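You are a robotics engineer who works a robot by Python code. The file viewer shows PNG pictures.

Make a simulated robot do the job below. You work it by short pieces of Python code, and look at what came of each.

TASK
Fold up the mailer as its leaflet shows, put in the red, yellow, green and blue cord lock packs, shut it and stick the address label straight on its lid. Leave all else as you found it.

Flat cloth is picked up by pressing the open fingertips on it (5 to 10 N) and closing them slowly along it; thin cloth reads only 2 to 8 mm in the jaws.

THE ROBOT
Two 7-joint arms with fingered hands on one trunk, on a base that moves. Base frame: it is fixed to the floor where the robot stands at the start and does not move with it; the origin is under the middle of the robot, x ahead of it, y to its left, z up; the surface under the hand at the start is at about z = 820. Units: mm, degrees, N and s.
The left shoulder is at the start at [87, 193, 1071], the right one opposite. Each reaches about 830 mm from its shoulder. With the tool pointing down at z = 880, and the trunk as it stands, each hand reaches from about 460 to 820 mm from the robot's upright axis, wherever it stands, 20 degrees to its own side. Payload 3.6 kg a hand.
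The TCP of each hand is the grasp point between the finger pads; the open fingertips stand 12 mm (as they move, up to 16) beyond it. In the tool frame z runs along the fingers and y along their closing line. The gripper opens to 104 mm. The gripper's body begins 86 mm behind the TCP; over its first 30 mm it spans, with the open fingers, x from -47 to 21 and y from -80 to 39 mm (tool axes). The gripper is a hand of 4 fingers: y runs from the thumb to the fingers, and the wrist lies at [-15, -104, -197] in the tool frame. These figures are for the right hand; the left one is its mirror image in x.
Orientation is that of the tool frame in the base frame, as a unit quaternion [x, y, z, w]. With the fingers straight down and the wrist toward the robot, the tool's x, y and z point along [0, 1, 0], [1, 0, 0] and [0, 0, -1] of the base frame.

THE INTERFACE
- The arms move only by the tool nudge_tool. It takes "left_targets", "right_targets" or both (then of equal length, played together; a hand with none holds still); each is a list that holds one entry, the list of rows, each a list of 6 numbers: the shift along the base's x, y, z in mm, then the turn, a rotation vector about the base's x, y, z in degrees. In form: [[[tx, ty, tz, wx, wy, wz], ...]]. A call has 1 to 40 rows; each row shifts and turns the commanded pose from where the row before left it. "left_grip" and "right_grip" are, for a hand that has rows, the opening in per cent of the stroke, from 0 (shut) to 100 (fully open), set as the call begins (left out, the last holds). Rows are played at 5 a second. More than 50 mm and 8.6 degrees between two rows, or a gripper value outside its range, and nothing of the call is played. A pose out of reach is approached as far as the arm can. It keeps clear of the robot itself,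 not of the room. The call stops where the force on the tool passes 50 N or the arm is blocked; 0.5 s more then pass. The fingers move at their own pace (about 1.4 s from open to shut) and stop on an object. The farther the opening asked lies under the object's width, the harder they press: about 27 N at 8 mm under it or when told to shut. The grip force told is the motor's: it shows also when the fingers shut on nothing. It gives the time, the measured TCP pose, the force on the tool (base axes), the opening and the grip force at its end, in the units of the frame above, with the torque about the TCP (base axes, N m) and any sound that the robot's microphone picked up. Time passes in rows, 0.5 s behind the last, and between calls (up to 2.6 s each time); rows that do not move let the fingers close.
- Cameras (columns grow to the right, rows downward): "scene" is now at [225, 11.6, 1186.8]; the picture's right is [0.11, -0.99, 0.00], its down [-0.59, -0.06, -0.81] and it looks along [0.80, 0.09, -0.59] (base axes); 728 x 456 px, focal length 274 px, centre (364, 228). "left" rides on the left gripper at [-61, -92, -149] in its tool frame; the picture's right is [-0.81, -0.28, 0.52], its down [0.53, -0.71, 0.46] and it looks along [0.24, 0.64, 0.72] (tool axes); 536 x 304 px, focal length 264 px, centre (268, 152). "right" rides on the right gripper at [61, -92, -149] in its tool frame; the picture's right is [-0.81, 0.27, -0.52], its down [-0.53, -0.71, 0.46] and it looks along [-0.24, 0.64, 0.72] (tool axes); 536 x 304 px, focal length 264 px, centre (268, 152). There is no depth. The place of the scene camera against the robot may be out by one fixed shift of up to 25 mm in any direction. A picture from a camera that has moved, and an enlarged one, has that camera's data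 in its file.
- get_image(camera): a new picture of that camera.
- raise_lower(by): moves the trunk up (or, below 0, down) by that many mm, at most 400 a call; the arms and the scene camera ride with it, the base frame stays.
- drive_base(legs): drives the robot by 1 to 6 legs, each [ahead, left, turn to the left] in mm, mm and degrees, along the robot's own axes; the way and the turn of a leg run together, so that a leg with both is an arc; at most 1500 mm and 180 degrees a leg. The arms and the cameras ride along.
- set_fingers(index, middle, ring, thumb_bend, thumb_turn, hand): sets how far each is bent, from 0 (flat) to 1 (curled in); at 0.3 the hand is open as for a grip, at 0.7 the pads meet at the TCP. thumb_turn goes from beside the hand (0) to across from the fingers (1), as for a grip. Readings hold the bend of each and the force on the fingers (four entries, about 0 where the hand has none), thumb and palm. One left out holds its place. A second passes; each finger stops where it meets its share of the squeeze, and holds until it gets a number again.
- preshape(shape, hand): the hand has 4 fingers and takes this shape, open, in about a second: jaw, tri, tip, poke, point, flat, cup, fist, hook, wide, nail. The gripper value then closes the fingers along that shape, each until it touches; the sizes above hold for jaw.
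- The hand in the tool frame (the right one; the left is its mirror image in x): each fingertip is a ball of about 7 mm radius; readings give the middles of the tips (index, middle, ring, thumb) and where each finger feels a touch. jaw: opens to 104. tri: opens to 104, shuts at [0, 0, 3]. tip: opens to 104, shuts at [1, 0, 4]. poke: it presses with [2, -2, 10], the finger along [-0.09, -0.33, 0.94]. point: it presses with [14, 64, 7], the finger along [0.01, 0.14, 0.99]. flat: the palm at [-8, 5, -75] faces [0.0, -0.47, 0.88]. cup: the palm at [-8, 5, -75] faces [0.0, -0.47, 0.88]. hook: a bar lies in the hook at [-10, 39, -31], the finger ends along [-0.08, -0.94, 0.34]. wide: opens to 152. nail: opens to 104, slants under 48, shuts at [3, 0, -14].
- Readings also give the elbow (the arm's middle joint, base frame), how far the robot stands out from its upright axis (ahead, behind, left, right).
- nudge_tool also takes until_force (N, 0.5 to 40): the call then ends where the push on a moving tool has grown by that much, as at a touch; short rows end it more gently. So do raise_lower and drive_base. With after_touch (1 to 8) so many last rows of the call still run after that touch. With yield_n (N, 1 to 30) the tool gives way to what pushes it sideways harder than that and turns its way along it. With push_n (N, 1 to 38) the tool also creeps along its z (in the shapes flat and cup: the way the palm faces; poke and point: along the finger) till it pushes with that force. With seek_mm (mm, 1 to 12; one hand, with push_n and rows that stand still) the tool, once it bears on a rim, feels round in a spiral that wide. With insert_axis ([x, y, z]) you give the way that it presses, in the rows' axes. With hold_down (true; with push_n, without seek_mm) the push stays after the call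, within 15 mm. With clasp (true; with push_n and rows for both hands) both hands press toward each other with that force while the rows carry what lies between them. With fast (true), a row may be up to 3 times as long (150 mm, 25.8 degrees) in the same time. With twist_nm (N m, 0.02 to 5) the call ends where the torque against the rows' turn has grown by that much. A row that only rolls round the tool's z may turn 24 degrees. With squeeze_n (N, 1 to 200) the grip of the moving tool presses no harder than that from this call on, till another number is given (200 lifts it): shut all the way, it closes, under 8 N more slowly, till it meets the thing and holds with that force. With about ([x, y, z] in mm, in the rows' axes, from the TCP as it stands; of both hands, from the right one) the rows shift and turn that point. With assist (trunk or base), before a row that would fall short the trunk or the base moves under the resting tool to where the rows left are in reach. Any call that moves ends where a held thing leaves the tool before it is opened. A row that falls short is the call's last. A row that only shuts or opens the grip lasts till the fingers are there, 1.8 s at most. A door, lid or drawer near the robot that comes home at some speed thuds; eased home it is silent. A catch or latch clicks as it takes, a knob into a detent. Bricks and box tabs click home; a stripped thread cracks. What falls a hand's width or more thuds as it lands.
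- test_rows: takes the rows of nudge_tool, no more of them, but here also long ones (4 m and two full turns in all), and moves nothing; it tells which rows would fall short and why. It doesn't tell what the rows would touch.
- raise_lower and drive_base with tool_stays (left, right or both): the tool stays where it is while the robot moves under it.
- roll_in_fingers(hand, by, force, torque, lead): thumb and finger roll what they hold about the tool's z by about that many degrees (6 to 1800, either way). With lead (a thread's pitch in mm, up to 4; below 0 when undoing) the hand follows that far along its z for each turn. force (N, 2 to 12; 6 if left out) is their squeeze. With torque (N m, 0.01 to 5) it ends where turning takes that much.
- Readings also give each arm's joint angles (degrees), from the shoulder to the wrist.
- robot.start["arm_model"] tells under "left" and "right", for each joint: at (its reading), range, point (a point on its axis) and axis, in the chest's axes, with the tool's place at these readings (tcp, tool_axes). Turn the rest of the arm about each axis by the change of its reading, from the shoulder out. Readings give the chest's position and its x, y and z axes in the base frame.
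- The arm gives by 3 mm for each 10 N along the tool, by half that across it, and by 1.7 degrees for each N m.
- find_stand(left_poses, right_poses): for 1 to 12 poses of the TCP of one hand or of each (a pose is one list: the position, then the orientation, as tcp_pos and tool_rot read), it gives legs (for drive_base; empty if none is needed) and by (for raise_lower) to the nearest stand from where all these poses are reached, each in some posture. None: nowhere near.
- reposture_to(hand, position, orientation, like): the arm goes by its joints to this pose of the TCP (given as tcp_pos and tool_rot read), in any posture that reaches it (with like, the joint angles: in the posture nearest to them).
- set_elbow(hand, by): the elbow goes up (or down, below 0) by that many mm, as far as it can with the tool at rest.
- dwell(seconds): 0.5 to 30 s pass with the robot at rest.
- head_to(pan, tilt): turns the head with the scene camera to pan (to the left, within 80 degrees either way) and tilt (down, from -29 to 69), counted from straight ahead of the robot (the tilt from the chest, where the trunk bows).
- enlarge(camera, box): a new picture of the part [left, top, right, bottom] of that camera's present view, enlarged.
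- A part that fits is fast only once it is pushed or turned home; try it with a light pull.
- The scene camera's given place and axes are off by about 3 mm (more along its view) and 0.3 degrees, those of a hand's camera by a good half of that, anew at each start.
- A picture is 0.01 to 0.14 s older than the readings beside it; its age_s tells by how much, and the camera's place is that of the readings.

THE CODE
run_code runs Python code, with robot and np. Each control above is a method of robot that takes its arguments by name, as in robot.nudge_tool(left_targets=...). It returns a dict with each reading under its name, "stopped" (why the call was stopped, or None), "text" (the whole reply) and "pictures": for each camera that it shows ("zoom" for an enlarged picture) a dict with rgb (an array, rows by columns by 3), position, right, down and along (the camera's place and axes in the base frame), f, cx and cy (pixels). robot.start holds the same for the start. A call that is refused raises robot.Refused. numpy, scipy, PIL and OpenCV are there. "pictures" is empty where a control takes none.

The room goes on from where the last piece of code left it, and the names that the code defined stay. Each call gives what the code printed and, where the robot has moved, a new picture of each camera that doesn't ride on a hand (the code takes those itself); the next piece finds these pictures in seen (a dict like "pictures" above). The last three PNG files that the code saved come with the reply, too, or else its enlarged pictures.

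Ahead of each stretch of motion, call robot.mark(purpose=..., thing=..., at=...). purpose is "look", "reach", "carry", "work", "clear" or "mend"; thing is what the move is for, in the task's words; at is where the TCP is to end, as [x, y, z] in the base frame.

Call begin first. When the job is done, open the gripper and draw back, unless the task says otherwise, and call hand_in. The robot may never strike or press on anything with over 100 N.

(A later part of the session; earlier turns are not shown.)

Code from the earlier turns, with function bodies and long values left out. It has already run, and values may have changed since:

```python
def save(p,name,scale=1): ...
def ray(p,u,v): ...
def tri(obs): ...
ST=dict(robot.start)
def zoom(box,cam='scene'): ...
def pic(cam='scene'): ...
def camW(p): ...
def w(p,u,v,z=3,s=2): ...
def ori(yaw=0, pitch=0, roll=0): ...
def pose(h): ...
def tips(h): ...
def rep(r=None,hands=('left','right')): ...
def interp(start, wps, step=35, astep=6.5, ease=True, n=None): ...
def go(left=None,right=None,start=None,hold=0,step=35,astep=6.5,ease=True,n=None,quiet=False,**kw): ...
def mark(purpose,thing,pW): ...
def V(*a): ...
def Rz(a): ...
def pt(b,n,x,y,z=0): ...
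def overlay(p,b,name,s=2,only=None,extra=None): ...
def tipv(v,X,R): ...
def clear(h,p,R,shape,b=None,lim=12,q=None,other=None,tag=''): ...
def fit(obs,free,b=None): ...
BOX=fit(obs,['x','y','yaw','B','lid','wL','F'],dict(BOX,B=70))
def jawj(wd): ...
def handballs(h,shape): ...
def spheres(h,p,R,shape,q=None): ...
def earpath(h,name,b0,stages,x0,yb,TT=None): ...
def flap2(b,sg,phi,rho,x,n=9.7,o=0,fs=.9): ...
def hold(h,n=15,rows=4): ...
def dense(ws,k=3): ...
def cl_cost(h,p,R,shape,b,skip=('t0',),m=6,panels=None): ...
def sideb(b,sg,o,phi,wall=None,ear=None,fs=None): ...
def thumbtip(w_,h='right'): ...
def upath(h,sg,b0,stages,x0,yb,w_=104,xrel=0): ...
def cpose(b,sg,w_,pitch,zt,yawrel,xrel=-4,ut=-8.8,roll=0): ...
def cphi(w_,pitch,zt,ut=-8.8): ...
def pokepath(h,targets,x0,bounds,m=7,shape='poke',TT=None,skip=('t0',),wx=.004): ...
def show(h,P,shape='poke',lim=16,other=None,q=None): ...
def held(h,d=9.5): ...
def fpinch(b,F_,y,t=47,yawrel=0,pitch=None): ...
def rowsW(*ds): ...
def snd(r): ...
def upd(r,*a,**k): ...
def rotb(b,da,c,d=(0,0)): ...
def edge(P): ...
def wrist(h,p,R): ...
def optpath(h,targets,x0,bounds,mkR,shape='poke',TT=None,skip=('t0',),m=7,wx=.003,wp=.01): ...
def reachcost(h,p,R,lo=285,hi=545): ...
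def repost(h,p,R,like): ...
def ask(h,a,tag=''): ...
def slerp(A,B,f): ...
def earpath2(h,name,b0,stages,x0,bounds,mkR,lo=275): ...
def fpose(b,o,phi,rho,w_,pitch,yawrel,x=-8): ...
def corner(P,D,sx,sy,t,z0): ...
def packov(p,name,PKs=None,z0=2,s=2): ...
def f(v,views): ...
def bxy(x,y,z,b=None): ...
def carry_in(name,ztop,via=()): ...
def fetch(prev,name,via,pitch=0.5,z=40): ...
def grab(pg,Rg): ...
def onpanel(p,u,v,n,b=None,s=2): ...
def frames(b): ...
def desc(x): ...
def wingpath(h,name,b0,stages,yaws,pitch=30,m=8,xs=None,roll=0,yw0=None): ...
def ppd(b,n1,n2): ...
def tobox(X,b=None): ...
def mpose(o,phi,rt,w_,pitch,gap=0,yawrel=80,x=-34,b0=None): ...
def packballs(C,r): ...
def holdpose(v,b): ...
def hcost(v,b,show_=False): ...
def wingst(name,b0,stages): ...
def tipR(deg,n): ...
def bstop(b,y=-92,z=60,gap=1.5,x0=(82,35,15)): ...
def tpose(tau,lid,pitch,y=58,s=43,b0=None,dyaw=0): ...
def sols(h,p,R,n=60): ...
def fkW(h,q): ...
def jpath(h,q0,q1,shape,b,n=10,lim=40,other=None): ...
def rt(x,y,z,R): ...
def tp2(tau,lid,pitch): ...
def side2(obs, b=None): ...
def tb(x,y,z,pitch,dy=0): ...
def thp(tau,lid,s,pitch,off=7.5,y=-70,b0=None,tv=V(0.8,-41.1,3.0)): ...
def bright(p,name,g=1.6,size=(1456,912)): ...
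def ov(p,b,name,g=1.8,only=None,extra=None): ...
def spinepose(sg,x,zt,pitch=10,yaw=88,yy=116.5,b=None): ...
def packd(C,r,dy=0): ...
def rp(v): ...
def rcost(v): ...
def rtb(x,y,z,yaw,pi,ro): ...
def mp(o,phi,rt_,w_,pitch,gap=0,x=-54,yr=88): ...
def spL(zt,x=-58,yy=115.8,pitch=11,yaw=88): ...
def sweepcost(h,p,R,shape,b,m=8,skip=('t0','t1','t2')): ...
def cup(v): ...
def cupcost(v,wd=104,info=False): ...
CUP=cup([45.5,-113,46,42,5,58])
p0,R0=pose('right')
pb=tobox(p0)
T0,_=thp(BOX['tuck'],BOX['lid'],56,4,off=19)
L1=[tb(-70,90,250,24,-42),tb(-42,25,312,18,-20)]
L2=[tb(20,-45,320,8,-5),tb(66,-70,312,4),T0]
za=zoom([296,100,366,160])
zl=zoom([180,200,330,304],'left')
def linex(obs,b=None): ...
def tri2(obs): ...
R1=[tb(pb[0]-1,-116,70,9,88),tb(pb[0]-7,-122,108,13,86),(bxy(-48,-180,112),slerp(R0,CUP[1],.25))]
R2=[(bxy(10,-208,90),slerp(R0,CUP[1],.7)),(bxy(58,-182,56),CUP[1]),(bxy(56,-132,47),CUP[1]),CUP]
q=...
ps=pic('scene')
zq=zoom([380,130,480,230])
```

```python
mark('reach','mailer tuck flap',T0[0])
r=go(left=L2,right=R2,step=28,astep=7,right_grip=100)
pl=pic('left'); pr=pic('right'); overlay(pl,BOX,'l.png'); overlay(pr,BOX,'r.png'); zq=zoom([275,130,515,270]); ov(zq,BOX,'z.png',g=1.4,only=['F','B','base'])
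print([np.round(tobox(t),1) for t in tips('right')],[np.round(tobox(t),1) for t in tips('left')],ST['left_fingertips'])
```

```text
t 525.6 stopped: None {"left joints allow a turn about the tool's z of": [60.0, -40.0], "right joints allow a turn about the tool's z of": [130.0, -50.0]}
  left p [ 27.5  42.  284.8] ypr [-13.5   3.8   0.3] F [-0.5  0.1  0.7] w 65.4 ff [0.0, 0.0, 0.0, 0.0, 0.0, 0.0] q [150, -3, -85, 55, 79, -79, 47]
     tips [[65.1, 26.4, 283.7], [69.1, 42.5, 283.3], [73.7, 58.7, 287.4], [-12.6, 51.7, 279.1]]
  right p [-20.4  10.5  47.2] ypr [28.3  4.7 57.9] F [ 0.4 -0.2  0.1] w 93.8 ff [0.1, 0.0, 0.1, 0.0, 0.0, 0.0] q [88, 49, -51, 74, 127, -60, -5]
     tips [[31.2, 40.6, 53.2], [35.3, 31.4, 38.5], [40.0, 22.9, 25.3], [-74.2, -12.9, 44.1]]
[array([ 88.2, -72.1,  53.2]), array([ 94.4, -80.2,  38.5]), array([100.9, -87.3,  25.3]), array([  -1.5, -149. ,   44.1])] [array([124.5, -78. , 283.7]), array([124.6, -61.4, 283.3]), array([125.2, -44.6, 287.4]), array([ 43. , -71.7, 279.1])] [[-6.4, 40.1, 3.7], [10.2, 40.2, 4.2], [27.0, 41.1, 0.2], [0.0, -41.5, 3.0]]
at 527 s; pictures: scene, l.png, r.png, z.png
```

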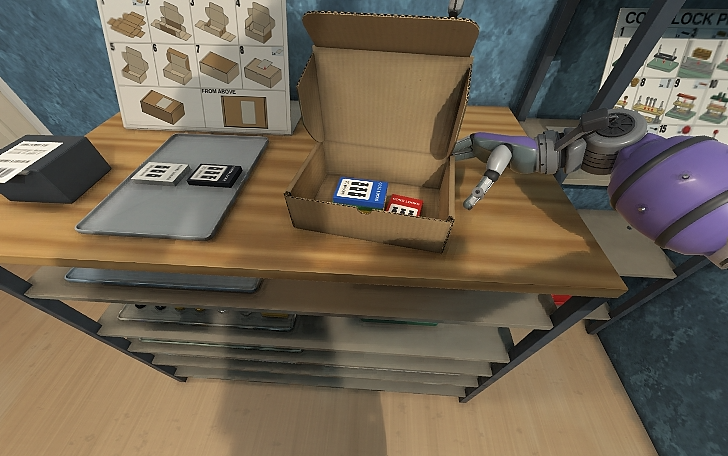

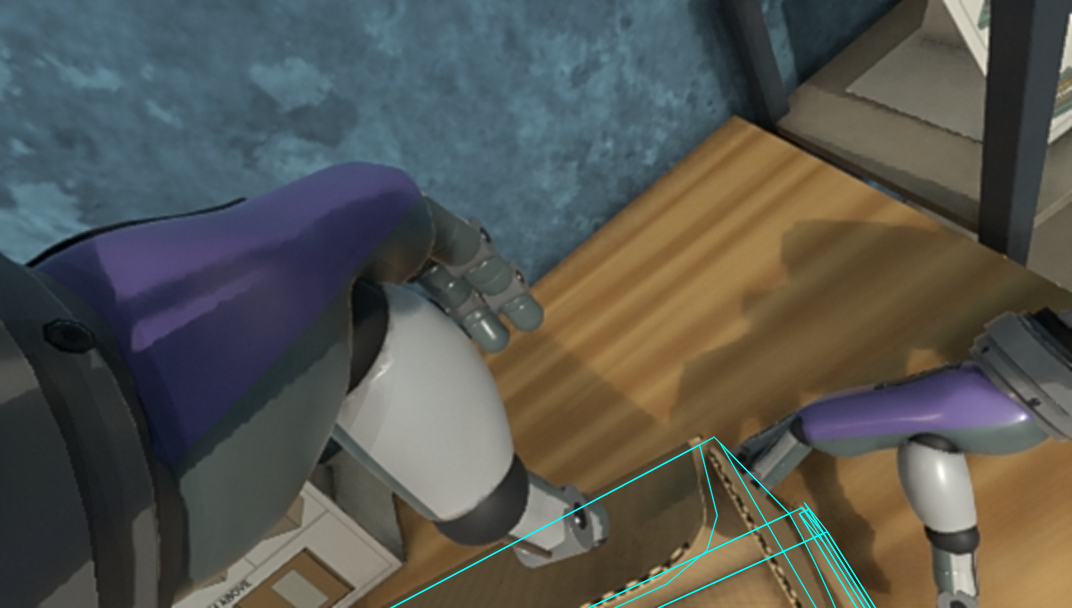

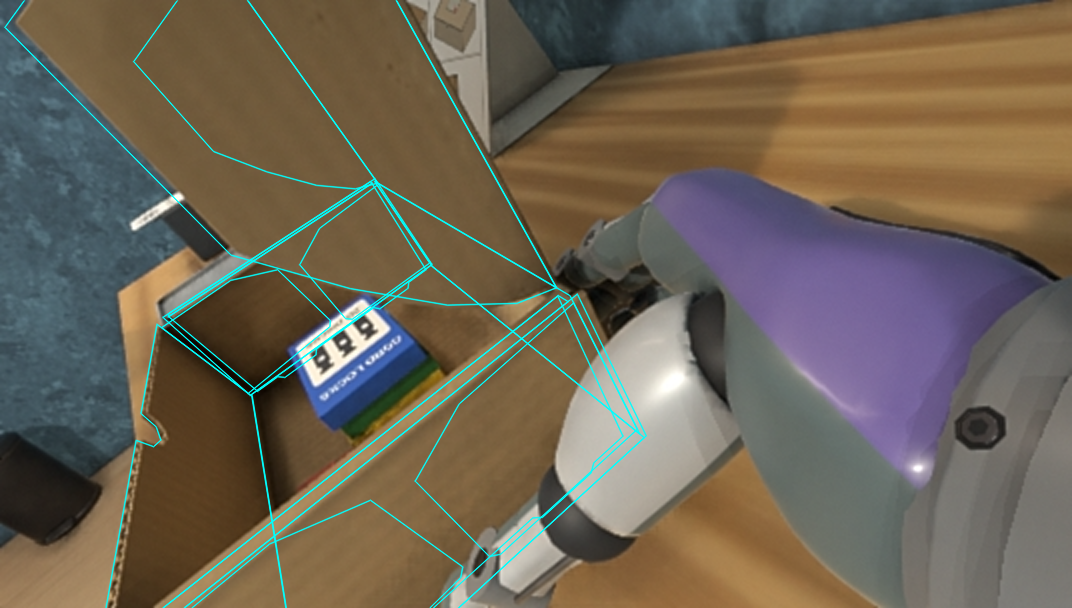

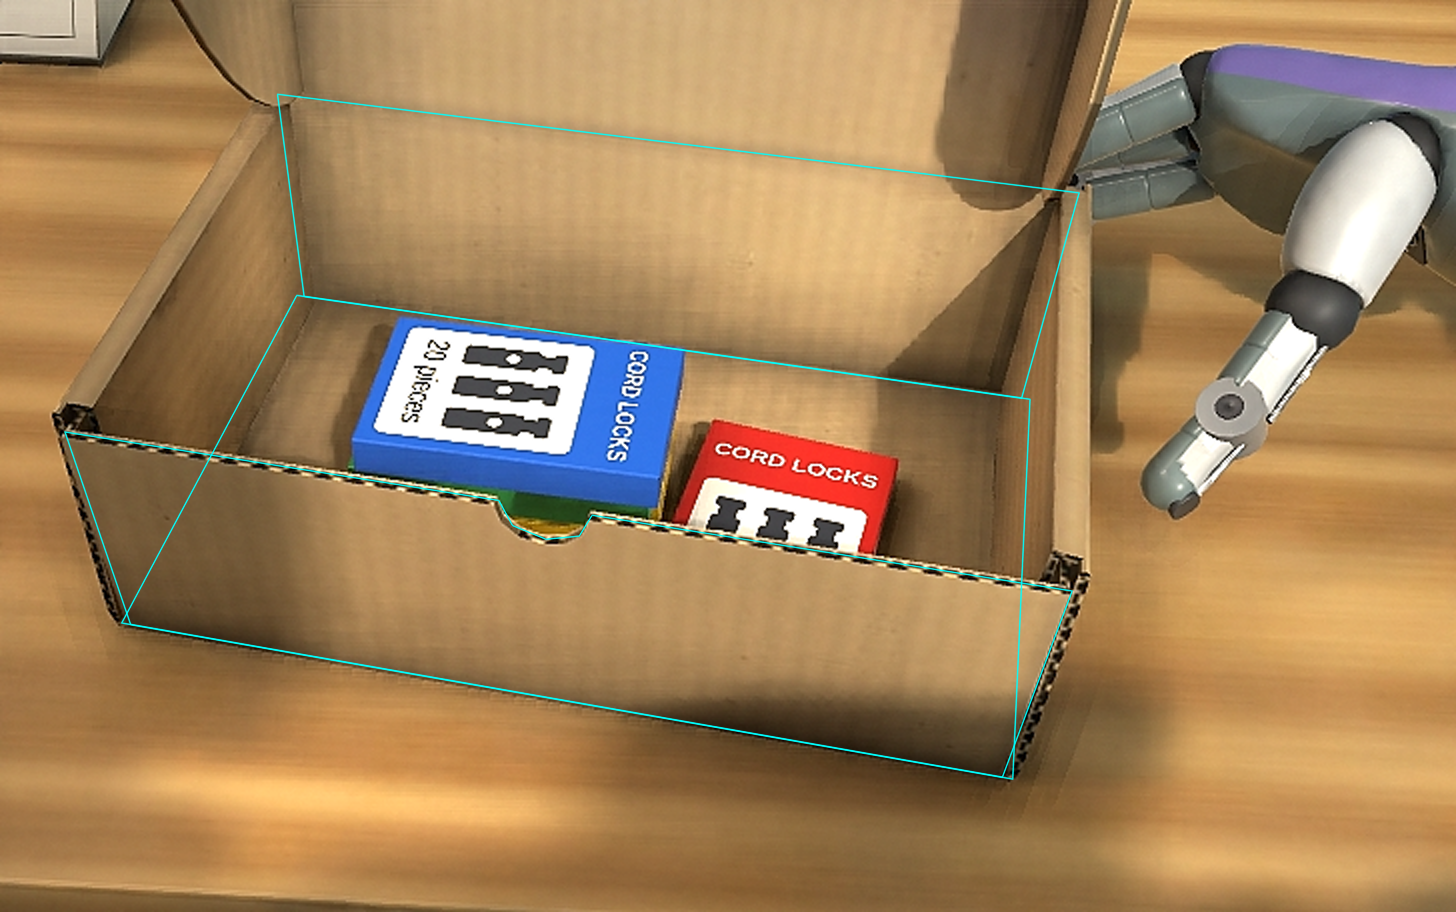

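```python
print('red far',[np.round(tobox(w(zq,u,v,14.2)),1).tolist() for u,v in((712,421),(898,459))])
TV=V(0,-41.5,3.0)
def th(tau,lid,s,pitch,off=7.5): return thp(tau,lid,s,pitch,off=off,y=-71,tv=TV)
C1=[th(44.7,1.5,56.5,4,10)[0]]+[th(*x)[0] for x in [(52,1.5,56,4),(62,2,55,5),(74,2.5,53.5,7),(86,3.5,52,9),(96,5,50.5,11),(100,7,50,12)]]
mark('work','mailer tuck flap',C1[-1][0])
r=go(left=C1,step=7,astep=3,until_force=9); bb=th(100,7,50,12)[1]
ps=pic('scene'); pl=pic('left'); pr=pic('right'); overlay(pl,bb,'l.png'); overlay(pr,bb,'r.png'); overlay(ps,bb,'s.png')
print(ST['left_fingertips'],tobox(tips('left')[3]),tobox(pt(bb,'tuck',50,-71,-7.5))); rep(hands=['right'])
```

```text
red far [[28.9, -26.4, 14.2], [24.3, -82.0, 14.2]]
t 530.4 stopped: None {'left_touch': [None, None, None, [-4.7, -44.7, 11.0]], "left joints allow a turn about the tool's z of": [100.0, -70.0]}
  left p [ -9.6  51.9 231.7] ypr [-13.6  12.   -0.4] F [-0.5 -0.8  4.1] w 64.3 ff [0.0, 0.0, 0.0, 0.0, 4.1, 0.1] q [148, 9, -91, 87, 68, -74, 71]
     tips [[27.7, 36.3, 236.5], [31.8, 52.4, 235.9], [35.8, 68.8, 239.9], [-48.7, 61.7, 220.8]]
[[-6.4, 40.1, 3.7], [10.2, 40.2, 4.2], [27.0, 41.1, 0.2], [0.4, -41.7, 2.3]] [  5.5 -70.5 220.8] [  7.  -71.  216.9]
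  right p [-20.7  10.3  47.5] ypr [28.3  4.7 57.9] F [ 0.4  0.6 -0.6] w 93.8 ff [0.0, 0.1, 0.0, 0.1, 0.0, 0.1] q [88, 49, -51, 74, 127, -60, -5]
     tips [[30.9, 40.4, 53.5], [35.0, 31.1, 38.8], [39.7, 22.6, 25.6], [-74.4, -13.1, 44.4]]
at 531 s; pictures: scene, l.png, r.png, s.png
```

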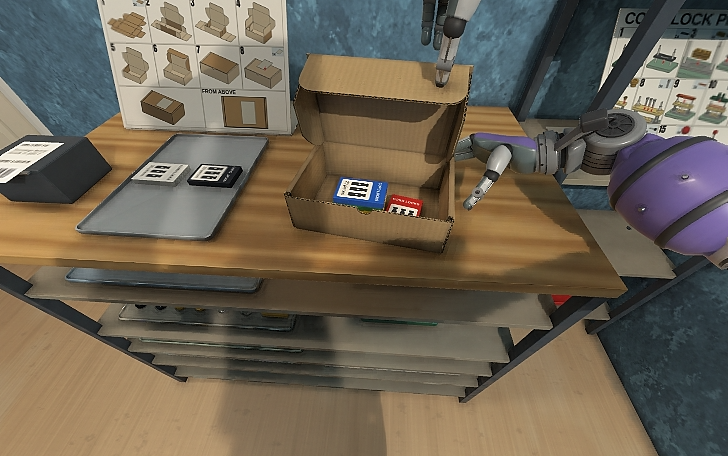

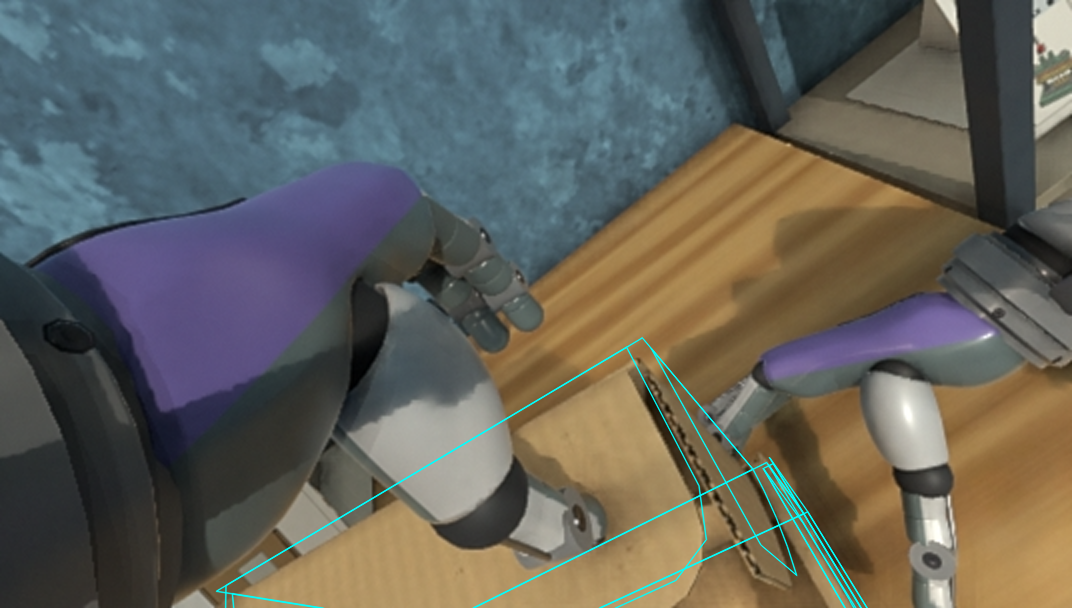

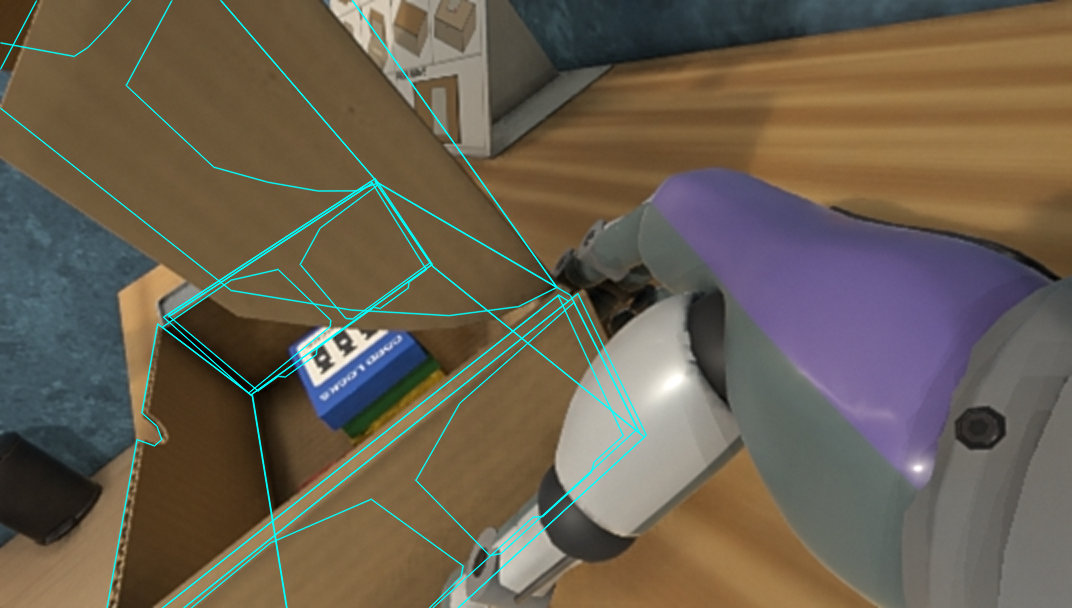

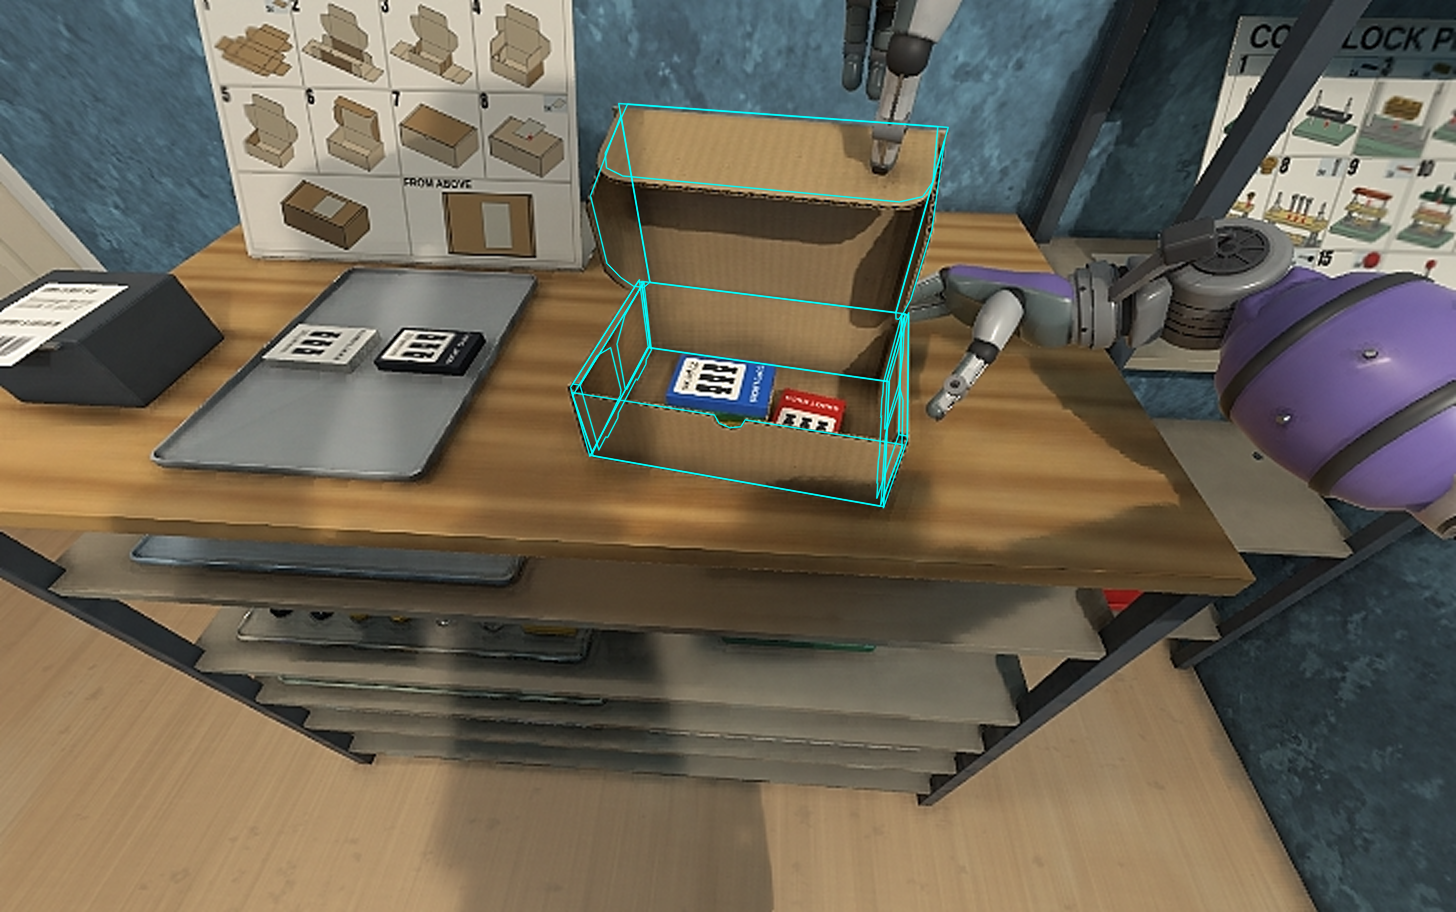

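```python
def contact(b):
    p,R=pose('left'); o,Rt=frames(b)['tuck']; t=ST['left_touch'][3]
    return np.round(Rt.T@(tips('left')[3]-o),1),(None if t is None else np.round(Rt.T@(p+R@np.array(t)-o),1))
T=side2([(ps,700,186),(ps,880,203),(pl,672,606)]); H=side2([(ps,700,112),(ps,800,120),(pl,540,410),(pl,620,370)]); print(T,H)
b=fit([(ps,613,106,'lid',150,110.6),(ps,946,131,'lid',150,-110.6),(pl,640,359,'lid',150,-110.6),(pl,757,577,'wR',120,-65.5),(pr,235,316,'wR',66,-65.5),(ps,586,205,'wL',120,65.5),(ps,626,181,'tuck',70.5,84),(ps,895,205,'tuck',70.5,-84)],['lid','tuck'],bb); print(contact(b)); print(tobox(pt(b,'tuck',70.5,0)),tobox(pt(b,'tuck',0,0)))
```

```text
(array([-16.2, 204.4]), array([ 0., -0.,  0.])) (array([ 50.6, 224.7]), array([ 0.2, -0.2,  1. , -1. ]))
{'lid': 10.2, 'tuck': 95.1} res mm [2.2, 2.4, 4.0, 7.0, 1.7, 1.5, 3.6, 1.1]
(array([ 42.3, -70.5,  -9.1]), array([ 45.9, -75.7,  -0.7]))
[-19.1   0.  204.4] [ 48.8  -0.  223.4]
at 531 s; pictures: none, as the robot has not moved
```

```python
C2=[th(*x)[0] for x in [(96.5,18,43,14,9),(97.5,28,42.5,17,8.6),(98.5,38,41.5,19.5,8.2)]]
mark('work','mailer lid',th(101,66,39,24)[0][0])
r=go(left=C2,step=10,astep=3,until_force=8); bb=th(98.5,38,41.5,19.5)[1]
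ps=zoom([270,40,520,270]); pl=pic('left'); pr=pic('right'); overlay(pl,bb,'l.png'); overlay(pr,bb,'r.png'); overlay(ps,bb,'s.png')
print(ST['left_fingertips'],tobox(tips('left')[3]),contact(bb)); rep(hands=['right'])
```

```text
t 534.5 stopped: None {'left_touch': [None, None, None, [-0.4, -38.6, 7.9]], "left joints allow a turn about the tool's z of": [210.0, -120.0]}
  left p [-65.4  64.9 183.4] ypr [-14.   19.4   0.3] F [-2.5  0.7  3.5] w 65.8 ff [0.1, 0.1, 0.0, 0.0, 3.7, 0.0] q [146, 14, -95, 111, 53, -79, 91]
     tips [[-29.0, 49.2, 193.2], [-24.7, 65.2, 192.8], [-21.2, 81.6, 197.0], [-102.3, 73.3, 166.4]]
[[-6.4, 40.1, 3.7], [10.2, 40.2, 4.2], [27.0, 41.1, 0.2], [-0.8, -41.4, 3.4]] [-49.3 -71.8 166.4] (array([ 42.2, -71.8,  -5.1]), array([ 41.8, -71.5,   0.2]))
  right p [-20.7  10.3  47.5] ypr [28.3  4.7 57.9] F [-1.   0.   0.3] w 93.8 ff [0.0, 0.0, 0.0, 0.0, 0.0, 0.1] q [88, 49, -51, 74, 127, -60, -5]
     tips [[30.9, 40.4, 53.5], [35.0, 31.1, 38.8], [39.7, 22.6, 25.6], [-74.4, -13.1, 44.4]]
at 535 s; pictures: scene, l.png, r.png, s.png
```

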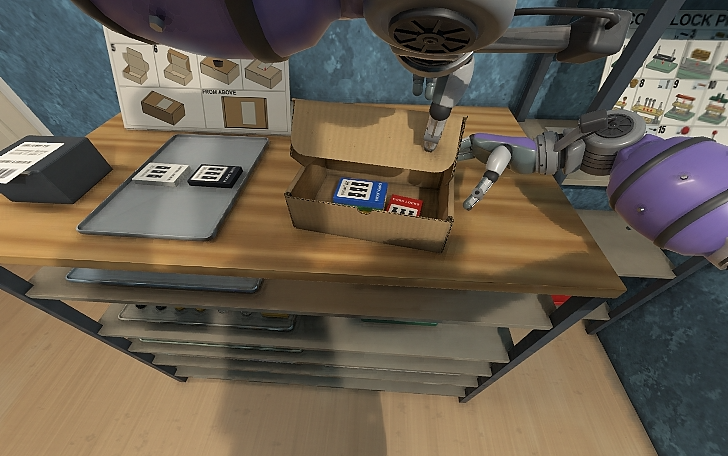

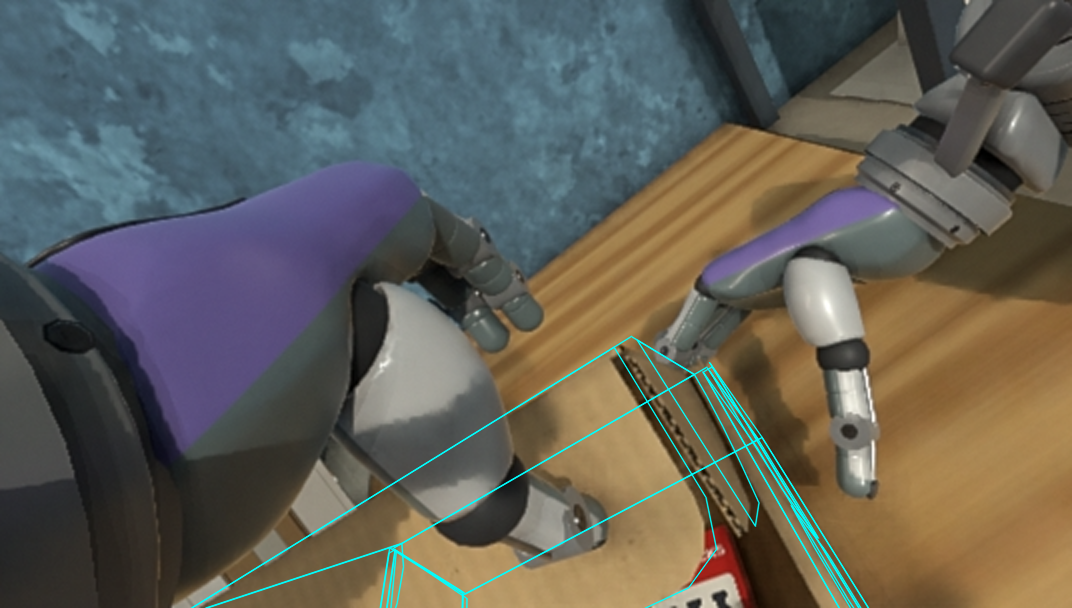

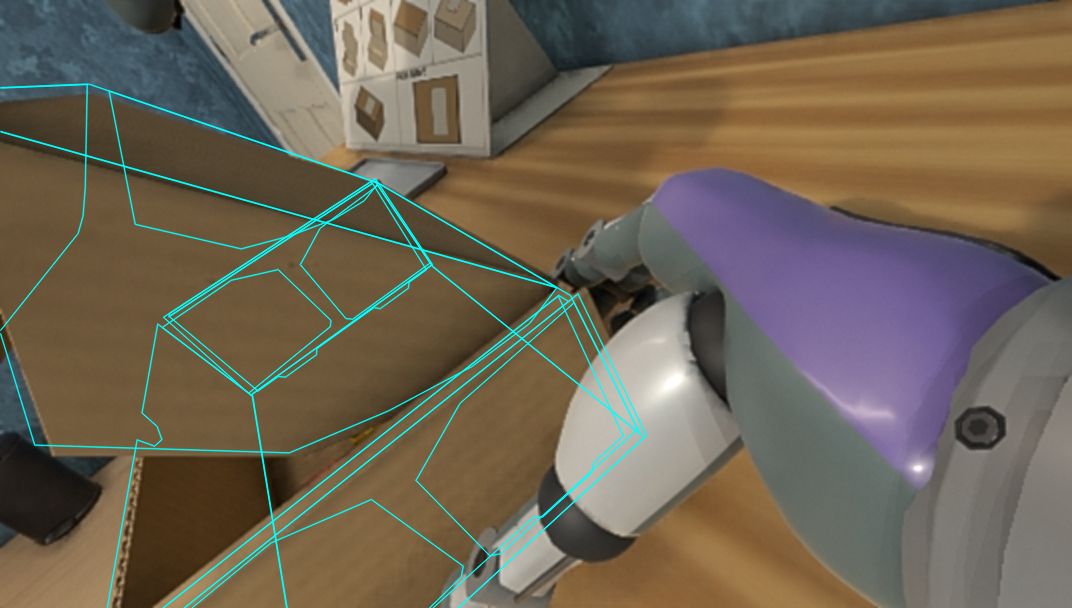

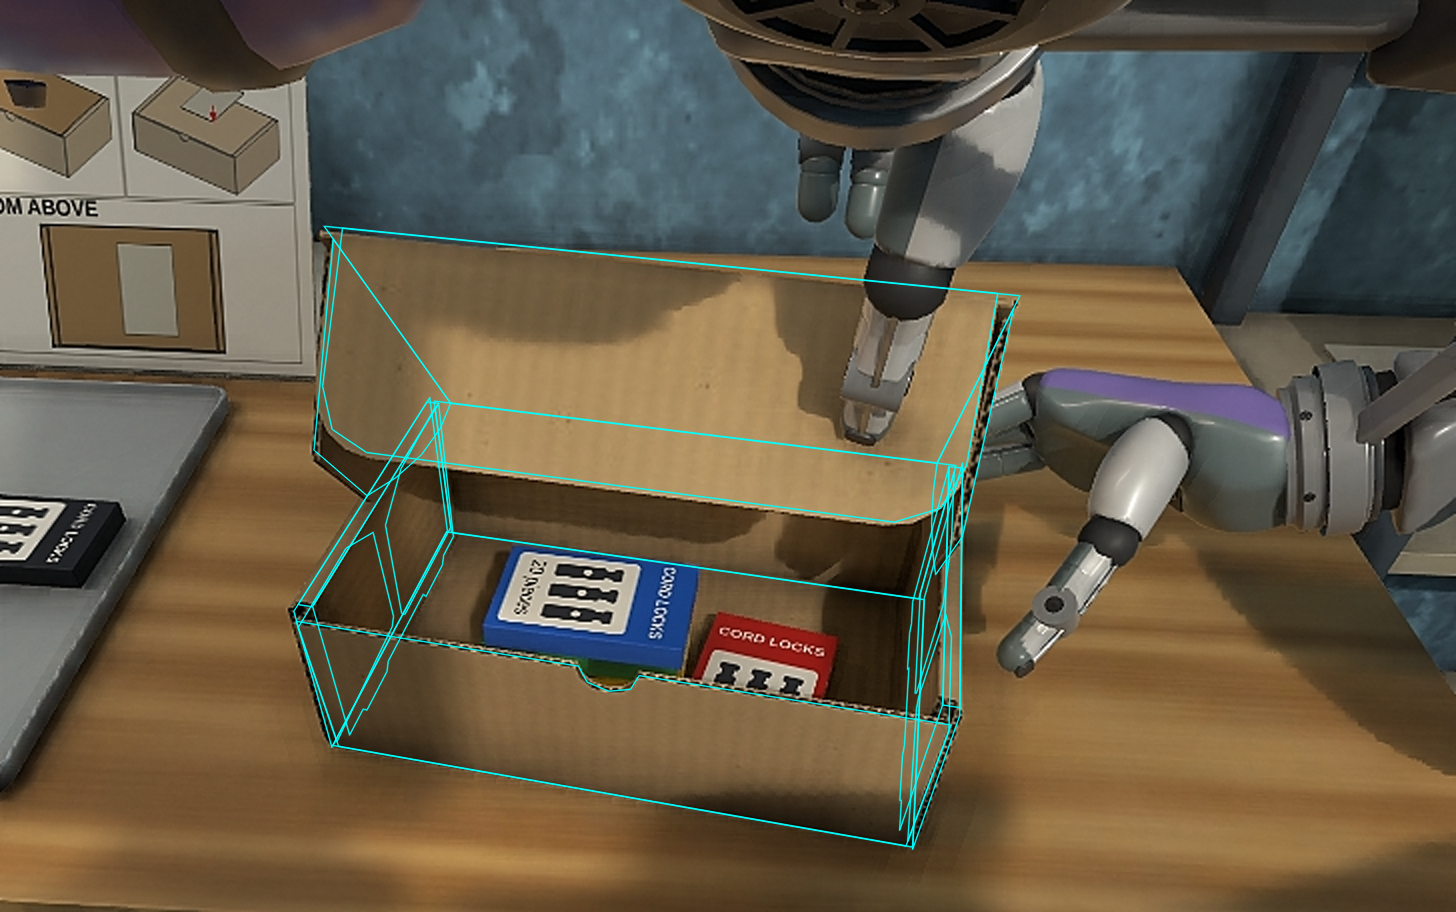

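```python
C3=[th(*x)[0] for x in [(99.5,48,41,21.5,6),(101,58,40,23,6)]]
r=go(left=C3,step=9,astep=3,until_force=8); bb=th(101,58,40,23)[1]
ps=zoom([270,90,520,270]); pl=pic('left'); pr=pic('right'); save(pl,'l.png',2); overlay(pr,bb,'r.png',only=['tuck','F','lid']); save(ps,'s.png',2)
print(ST['left_fingertips'],tobox(tips('left')[3]),contact(bb)); rep(hands=['right'])
```

```text
t 539.7 stopped: None {'left_touch': [None, None, None, [1.7, -36.6, 7.7]], 'right_touch': [[7.5, 47.2, 7.1], None, None, None], "left joints allow a turn about the tool's z of": [60.0, -90.0]}
  left p [-89.2  71.  138.8] ypr [-13.4  23.   -0.1] F [-3.6 -0.1  3.4] w 68.5 ff [0.0, 0.0, 0.0, 0.0, 4.0, 0.0] q [142, 14, -100, 120, 42, -83, 102]
     tips [[-53.4, 55.9, 151.1], [-49.2, 72.0, 150.6], [-46.1, 88.5, 154.6], [-124.4, 79.4, 119.6]]
[[-6.4, 40.1, 3.7], [10.2, 40.2, 4.2], [27.0, 41.1, 0.2], [0.0, -40.8, 3.5]] [-72.2 -71.2 119.6] (array([ 40.5, -71.2,  -7.2]), array([ 40.7, -69.5,  -1.3]))
  right p [-18.2   8.6  47.4] ypr [28.5  5.4 57.9] F [ 3.9  0.4 -0.2] w 93.8 ff [4.3, 0.0, 0.1, 0.1, 0.1, 0.1] q [88, 49, -51, 74, 127, -60, -5]
     tips [[25.0, 36.3, 52.6], [37.8, 29.0, 39.1], [42.5, 20.5, 25.9], [-72.1, -14.4, 43.9]]
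at 540 s; pictures: scene, l.png, r.png, s.png
```

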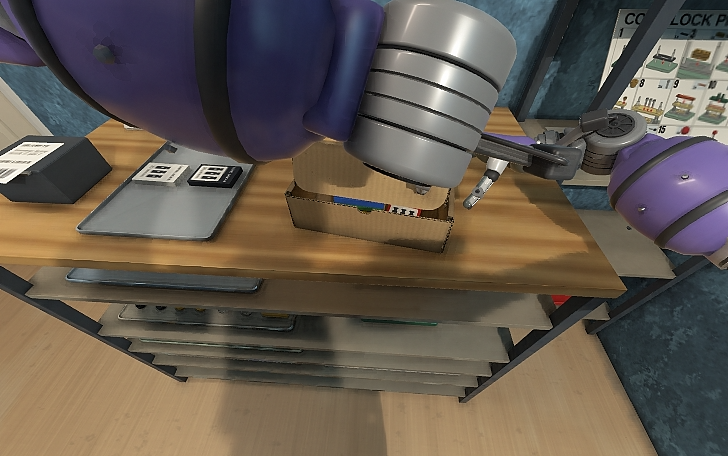

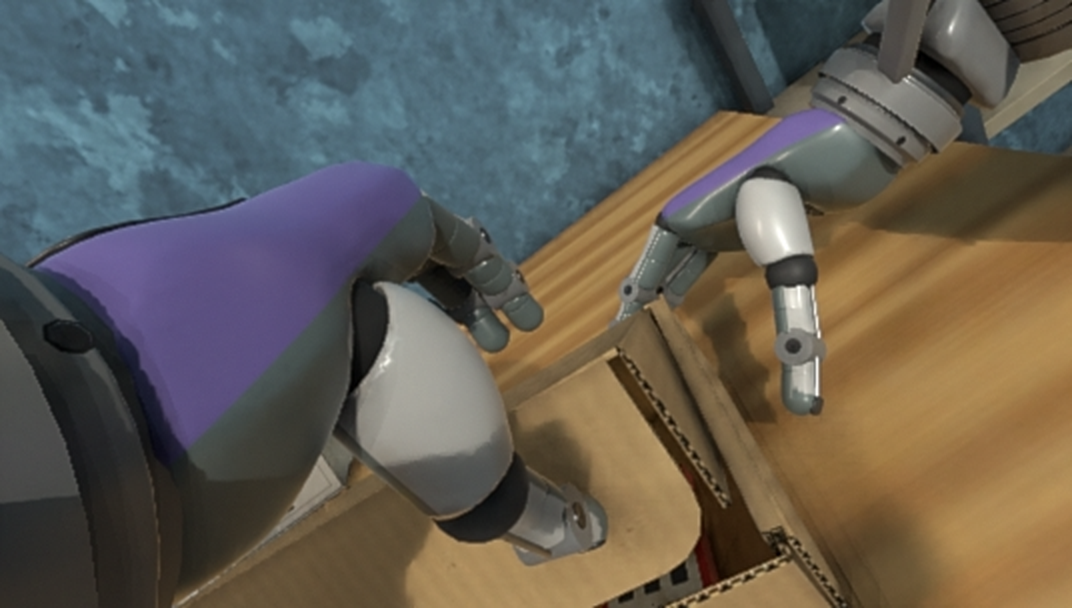

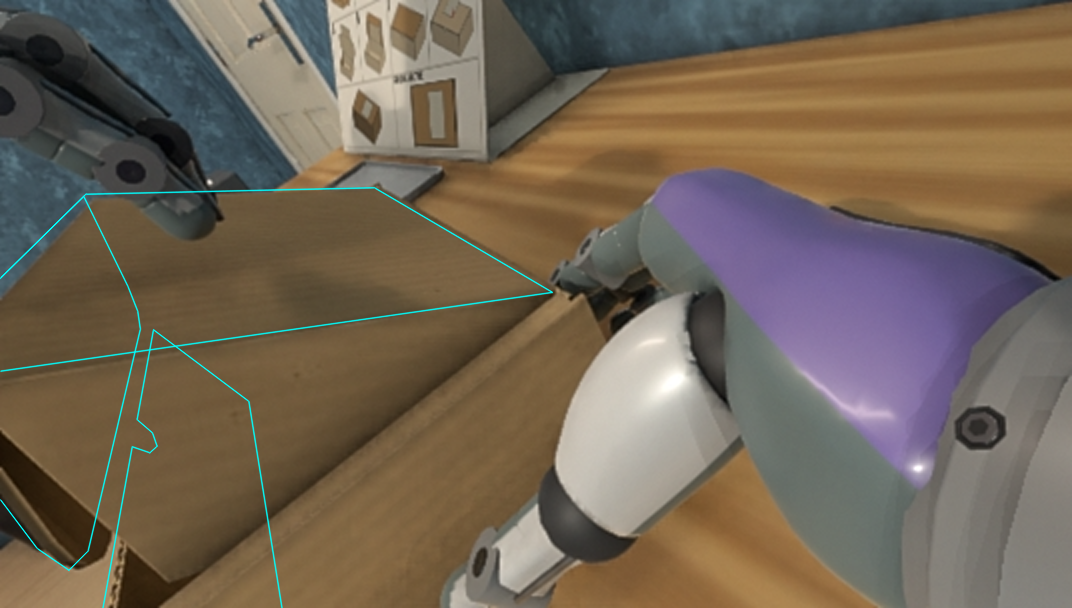

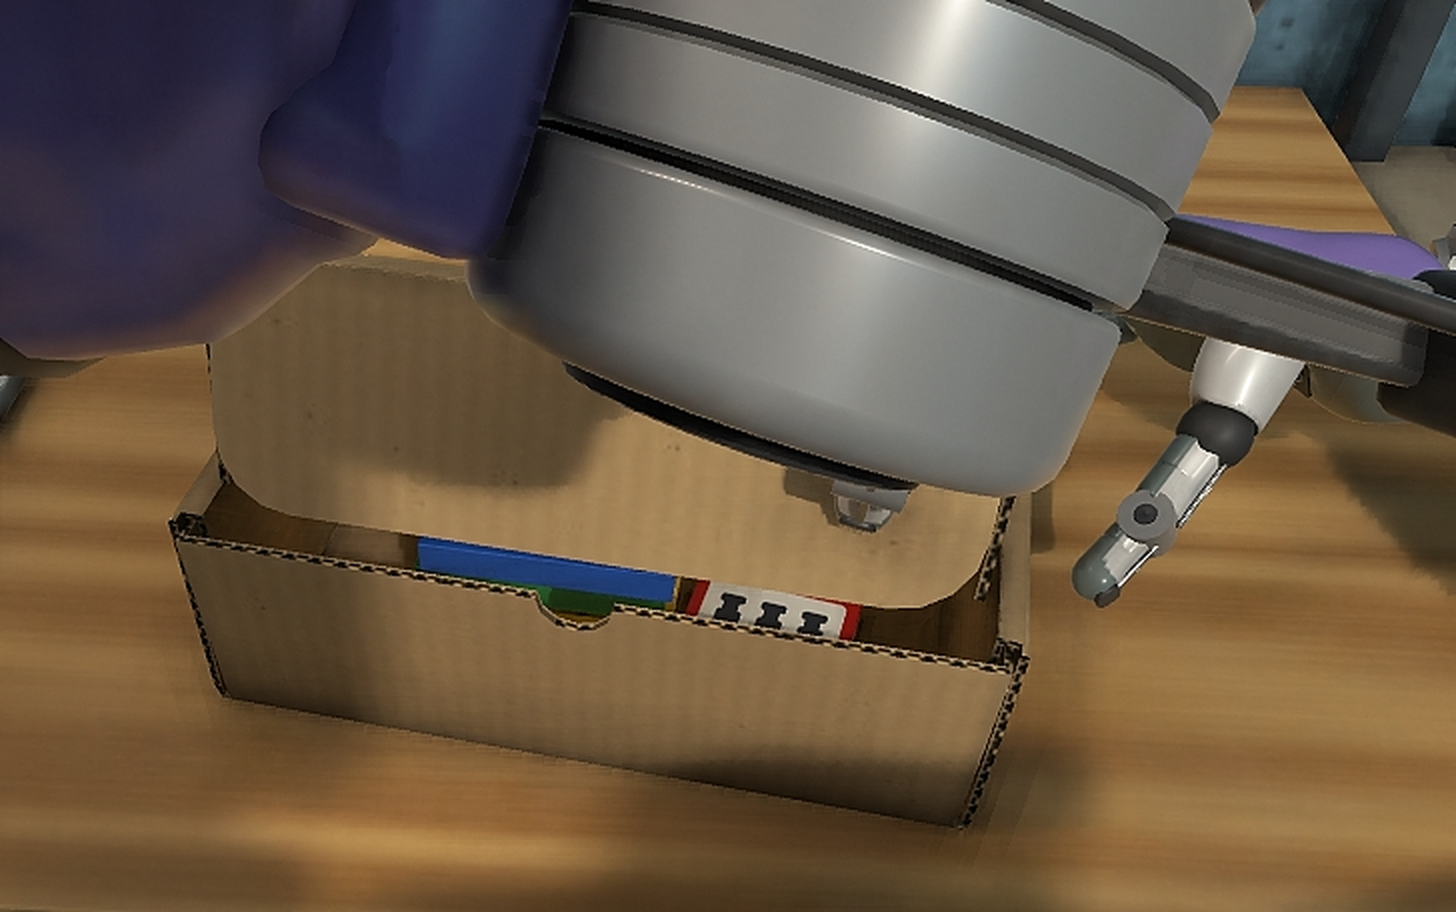

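```python
zl=zoom([280,215,440,304],'left'); save(zl,'l.png',2); zr=zoom([0,214,160,304],'right'); bright(zr,'r.png',1.5,(1072,608))
print('tip',side2([(ps,450,542),(ps,800,596),(pl,600,607),(pl,660,578),(pr,72,566)]))
print('wall',side2([(ps,400,569),(ps,800,637),(pl,690,600),(pl,770,567),(pr,121,545),(pr,111,604)]))
print(tobox(tips('right')[0]),tobox(pt(bb,'tuck',70.5,0)),tobox(pt(bb,'F',-75.2,0)),[np.round(tobox(t),1) for t in tips('left')])
```

```text
tip (array([-78. ,  90.3]), array([-1.2, -1.2,  1. ,  1.4, -0.6]))
wall (array([-78.9,  76.4]), array([ 0. , -1.3,  1. ,  0.4, -0.1, -0.2]))
[ 83.2 -77.8  52.6] [-76.   -0.   89.1] [-81.7   0.   76.4] [array([  2.4, -77.2, 151.1]), array([  2.6, -60.6, 150.6]), array([  1.8, -43.8, 154.6]), array([-72.2, -71.2, 119.6])]
at 543 s; pictures: l.png, r.png
```

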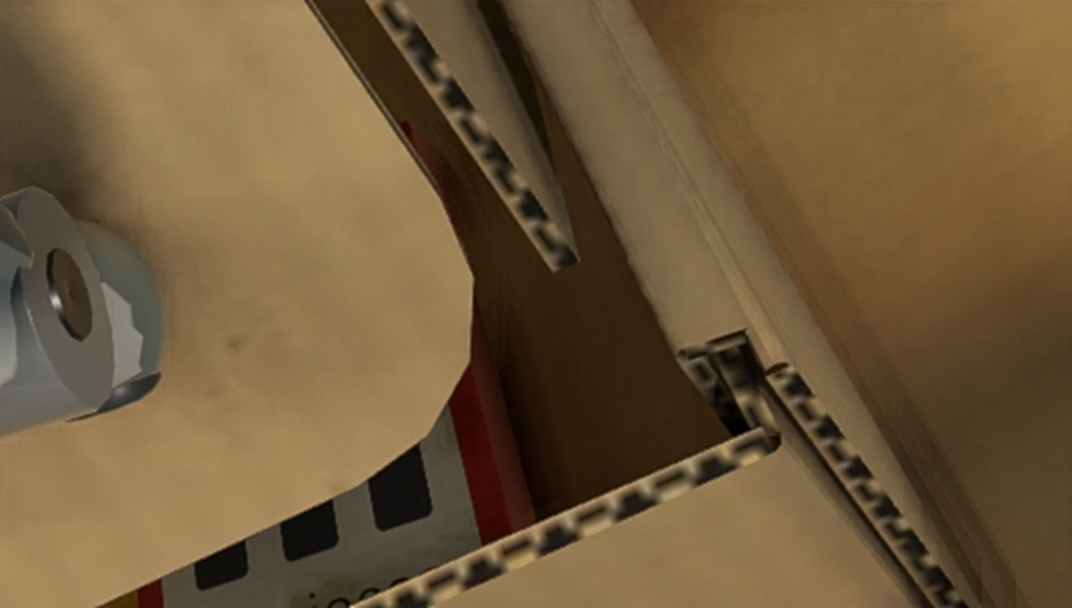

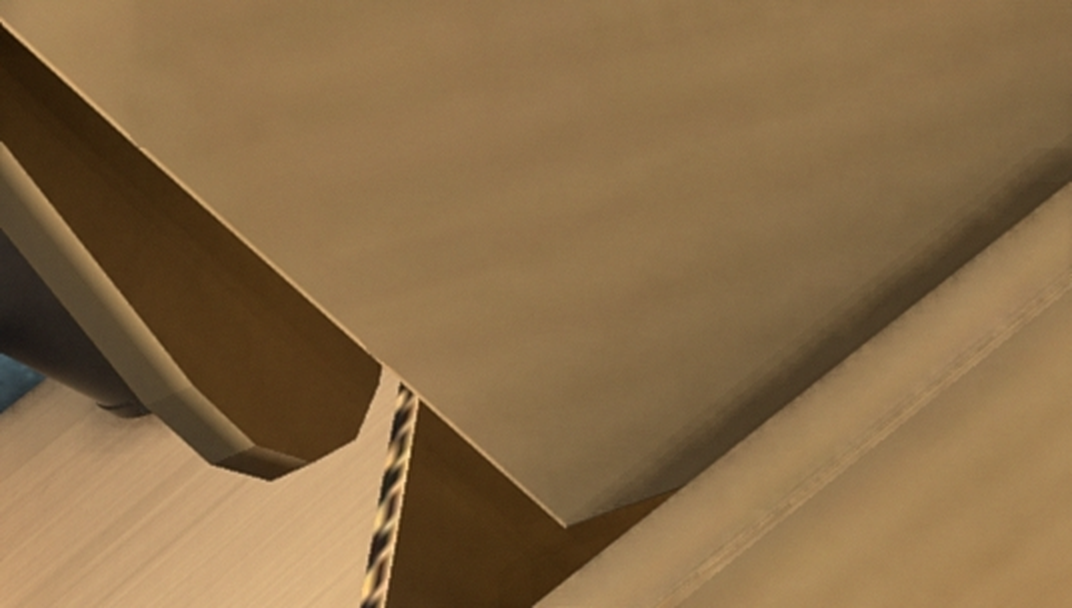

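```python
print('tip outer',side2([(ps,450,542),(ps,800,596),(zl,110,602),(zl,310,508)]))
print('tip inner',side2([(zr,381,370),(zr,360,432),(ps,450,540),(ps,800,594)]))
print('wall',side2([(zr,408,395),(zr,373,603),(zl,400,592),(zl,720,456)]), side2([(zr,408,395),(zr,373,603),(ps,400,569),(ps,800,637)]))
for P,u,v,z_ in((zr,370,400,90),(zr,390,500,76.4),(zl,210,555,90),(zl,560,524,76.4),(ps,800,596,90),(ps,800,637,76.4),(ps,300,516,90),(ps,300,553,76.4)): print(np.round(tobox(w(P,u,v,z_)),1))
print(tobox(camW(zr)['position']),tobox(camW(zl)['position']))
```

```text
tip outer (array([-68.2,  79.6]), array([ 0., -0., -0.,  0.]))
tip inner (array([-73.1,  84.8]), array([ 0.3, -0.3,  0. , -0. ]))
wall (array([-78. ,  76.9]), array([ 0. , -0. ,  0.2, -0.2])) (array([-79.3,  75.8]), array([ 0. , -0. ,  0.7, -0.7]))
[-67.2 -93.3  90. ]
[-78.6 -85.3  76.4]
[-75.3 -63.9  90. ]
[-77.7 -93.3  76.4]
[-79.5 -60.2  90. ]
[-80.9 -62.   76.4]
[-78.2  79.9  90. ]
[-78.9  81.7  76.4]
[  28.4 -247.5  173.2] [-176.8 -131.7  240.6]
at 543 s; pictures: none, as the robot has not moved
```

```python
TV=np.array(ST['left_fingertips'][3])
def thpol(d,el,pitch): return tipv(TV,bxy(77.1-d*np.cos(np.radians(el)),-71.2,76.5+d*np.sin(np.radians(el))),ori(BOX['yaw'],pitch,0))
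C4=[thpol(152.3,15.2,22.5),thpol(152.2,11,20.5),thpol(152.4,6,17.5)]
r=go(left=C4,step=5,astep=3,until_force=5,ease=False)
ps=zoom([270,130,520,280]); zl=zoom([240,140,460,304],'left'); pr=pic('right'); save(zl,'l.png',2); save(pr,'r.png',2); save(ps,'s.png',2)
print([np.round(tobox(t),1) for t in tips('left')],ST['left_bend']); rep(hands=['right'])
```

```text
t 546.7 stopped: None {'left_touch': [None, None, None, [1.2, -35.8, 5.5]], 'right_touch': [[7.8, 48.2, 6.6], None, None, None], "left joints allow a turn about the tool's z of": [60.0, -90.0]}
  left p [-90.3  69.6 106.7] ypr [-13.8  17.6   0.1] F [-3.4  1.5  2.3] w 67.0 ff [0.1, 0.0, 0.1, 0.0, 3.7, 0.0] q [140, 14, -102, 118, 45, -81, 100]
     tips [[-53.6, 54.0, 115.3], [-49.4, 70.1, 114.8], [-45.8, 86.5, 119.0], [-128.0, 80.6, 90.3]]
[array([  2.6, -79.1, 115.3]), array([  2.9, -62.5, 114.8]), array([  2.6, -45.7, 119. ]), array([-76. , -70.8,  90.3])] [0.45, 0.45, 0.45, 0.44, 1.0]
  right p [-19.3  10.3  47.3] ypr [28.4  5.2 57.9] F [ 2.9 -0.2  1.1] w 93.8 ff [3.9, 0.1, 0.0, 0.0, 0.0, 0.0] q [88, 49, -51, 74, 127, -60, -5]
     tips [[25.1, 38.6, 52.3], [36.5, 30.8, 38.9], [41.2, 22.3, 25.7], [-73.2, -12.8, 43.9]]
at 547 s; pictures: scene, l.png, r.png, s.png
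```

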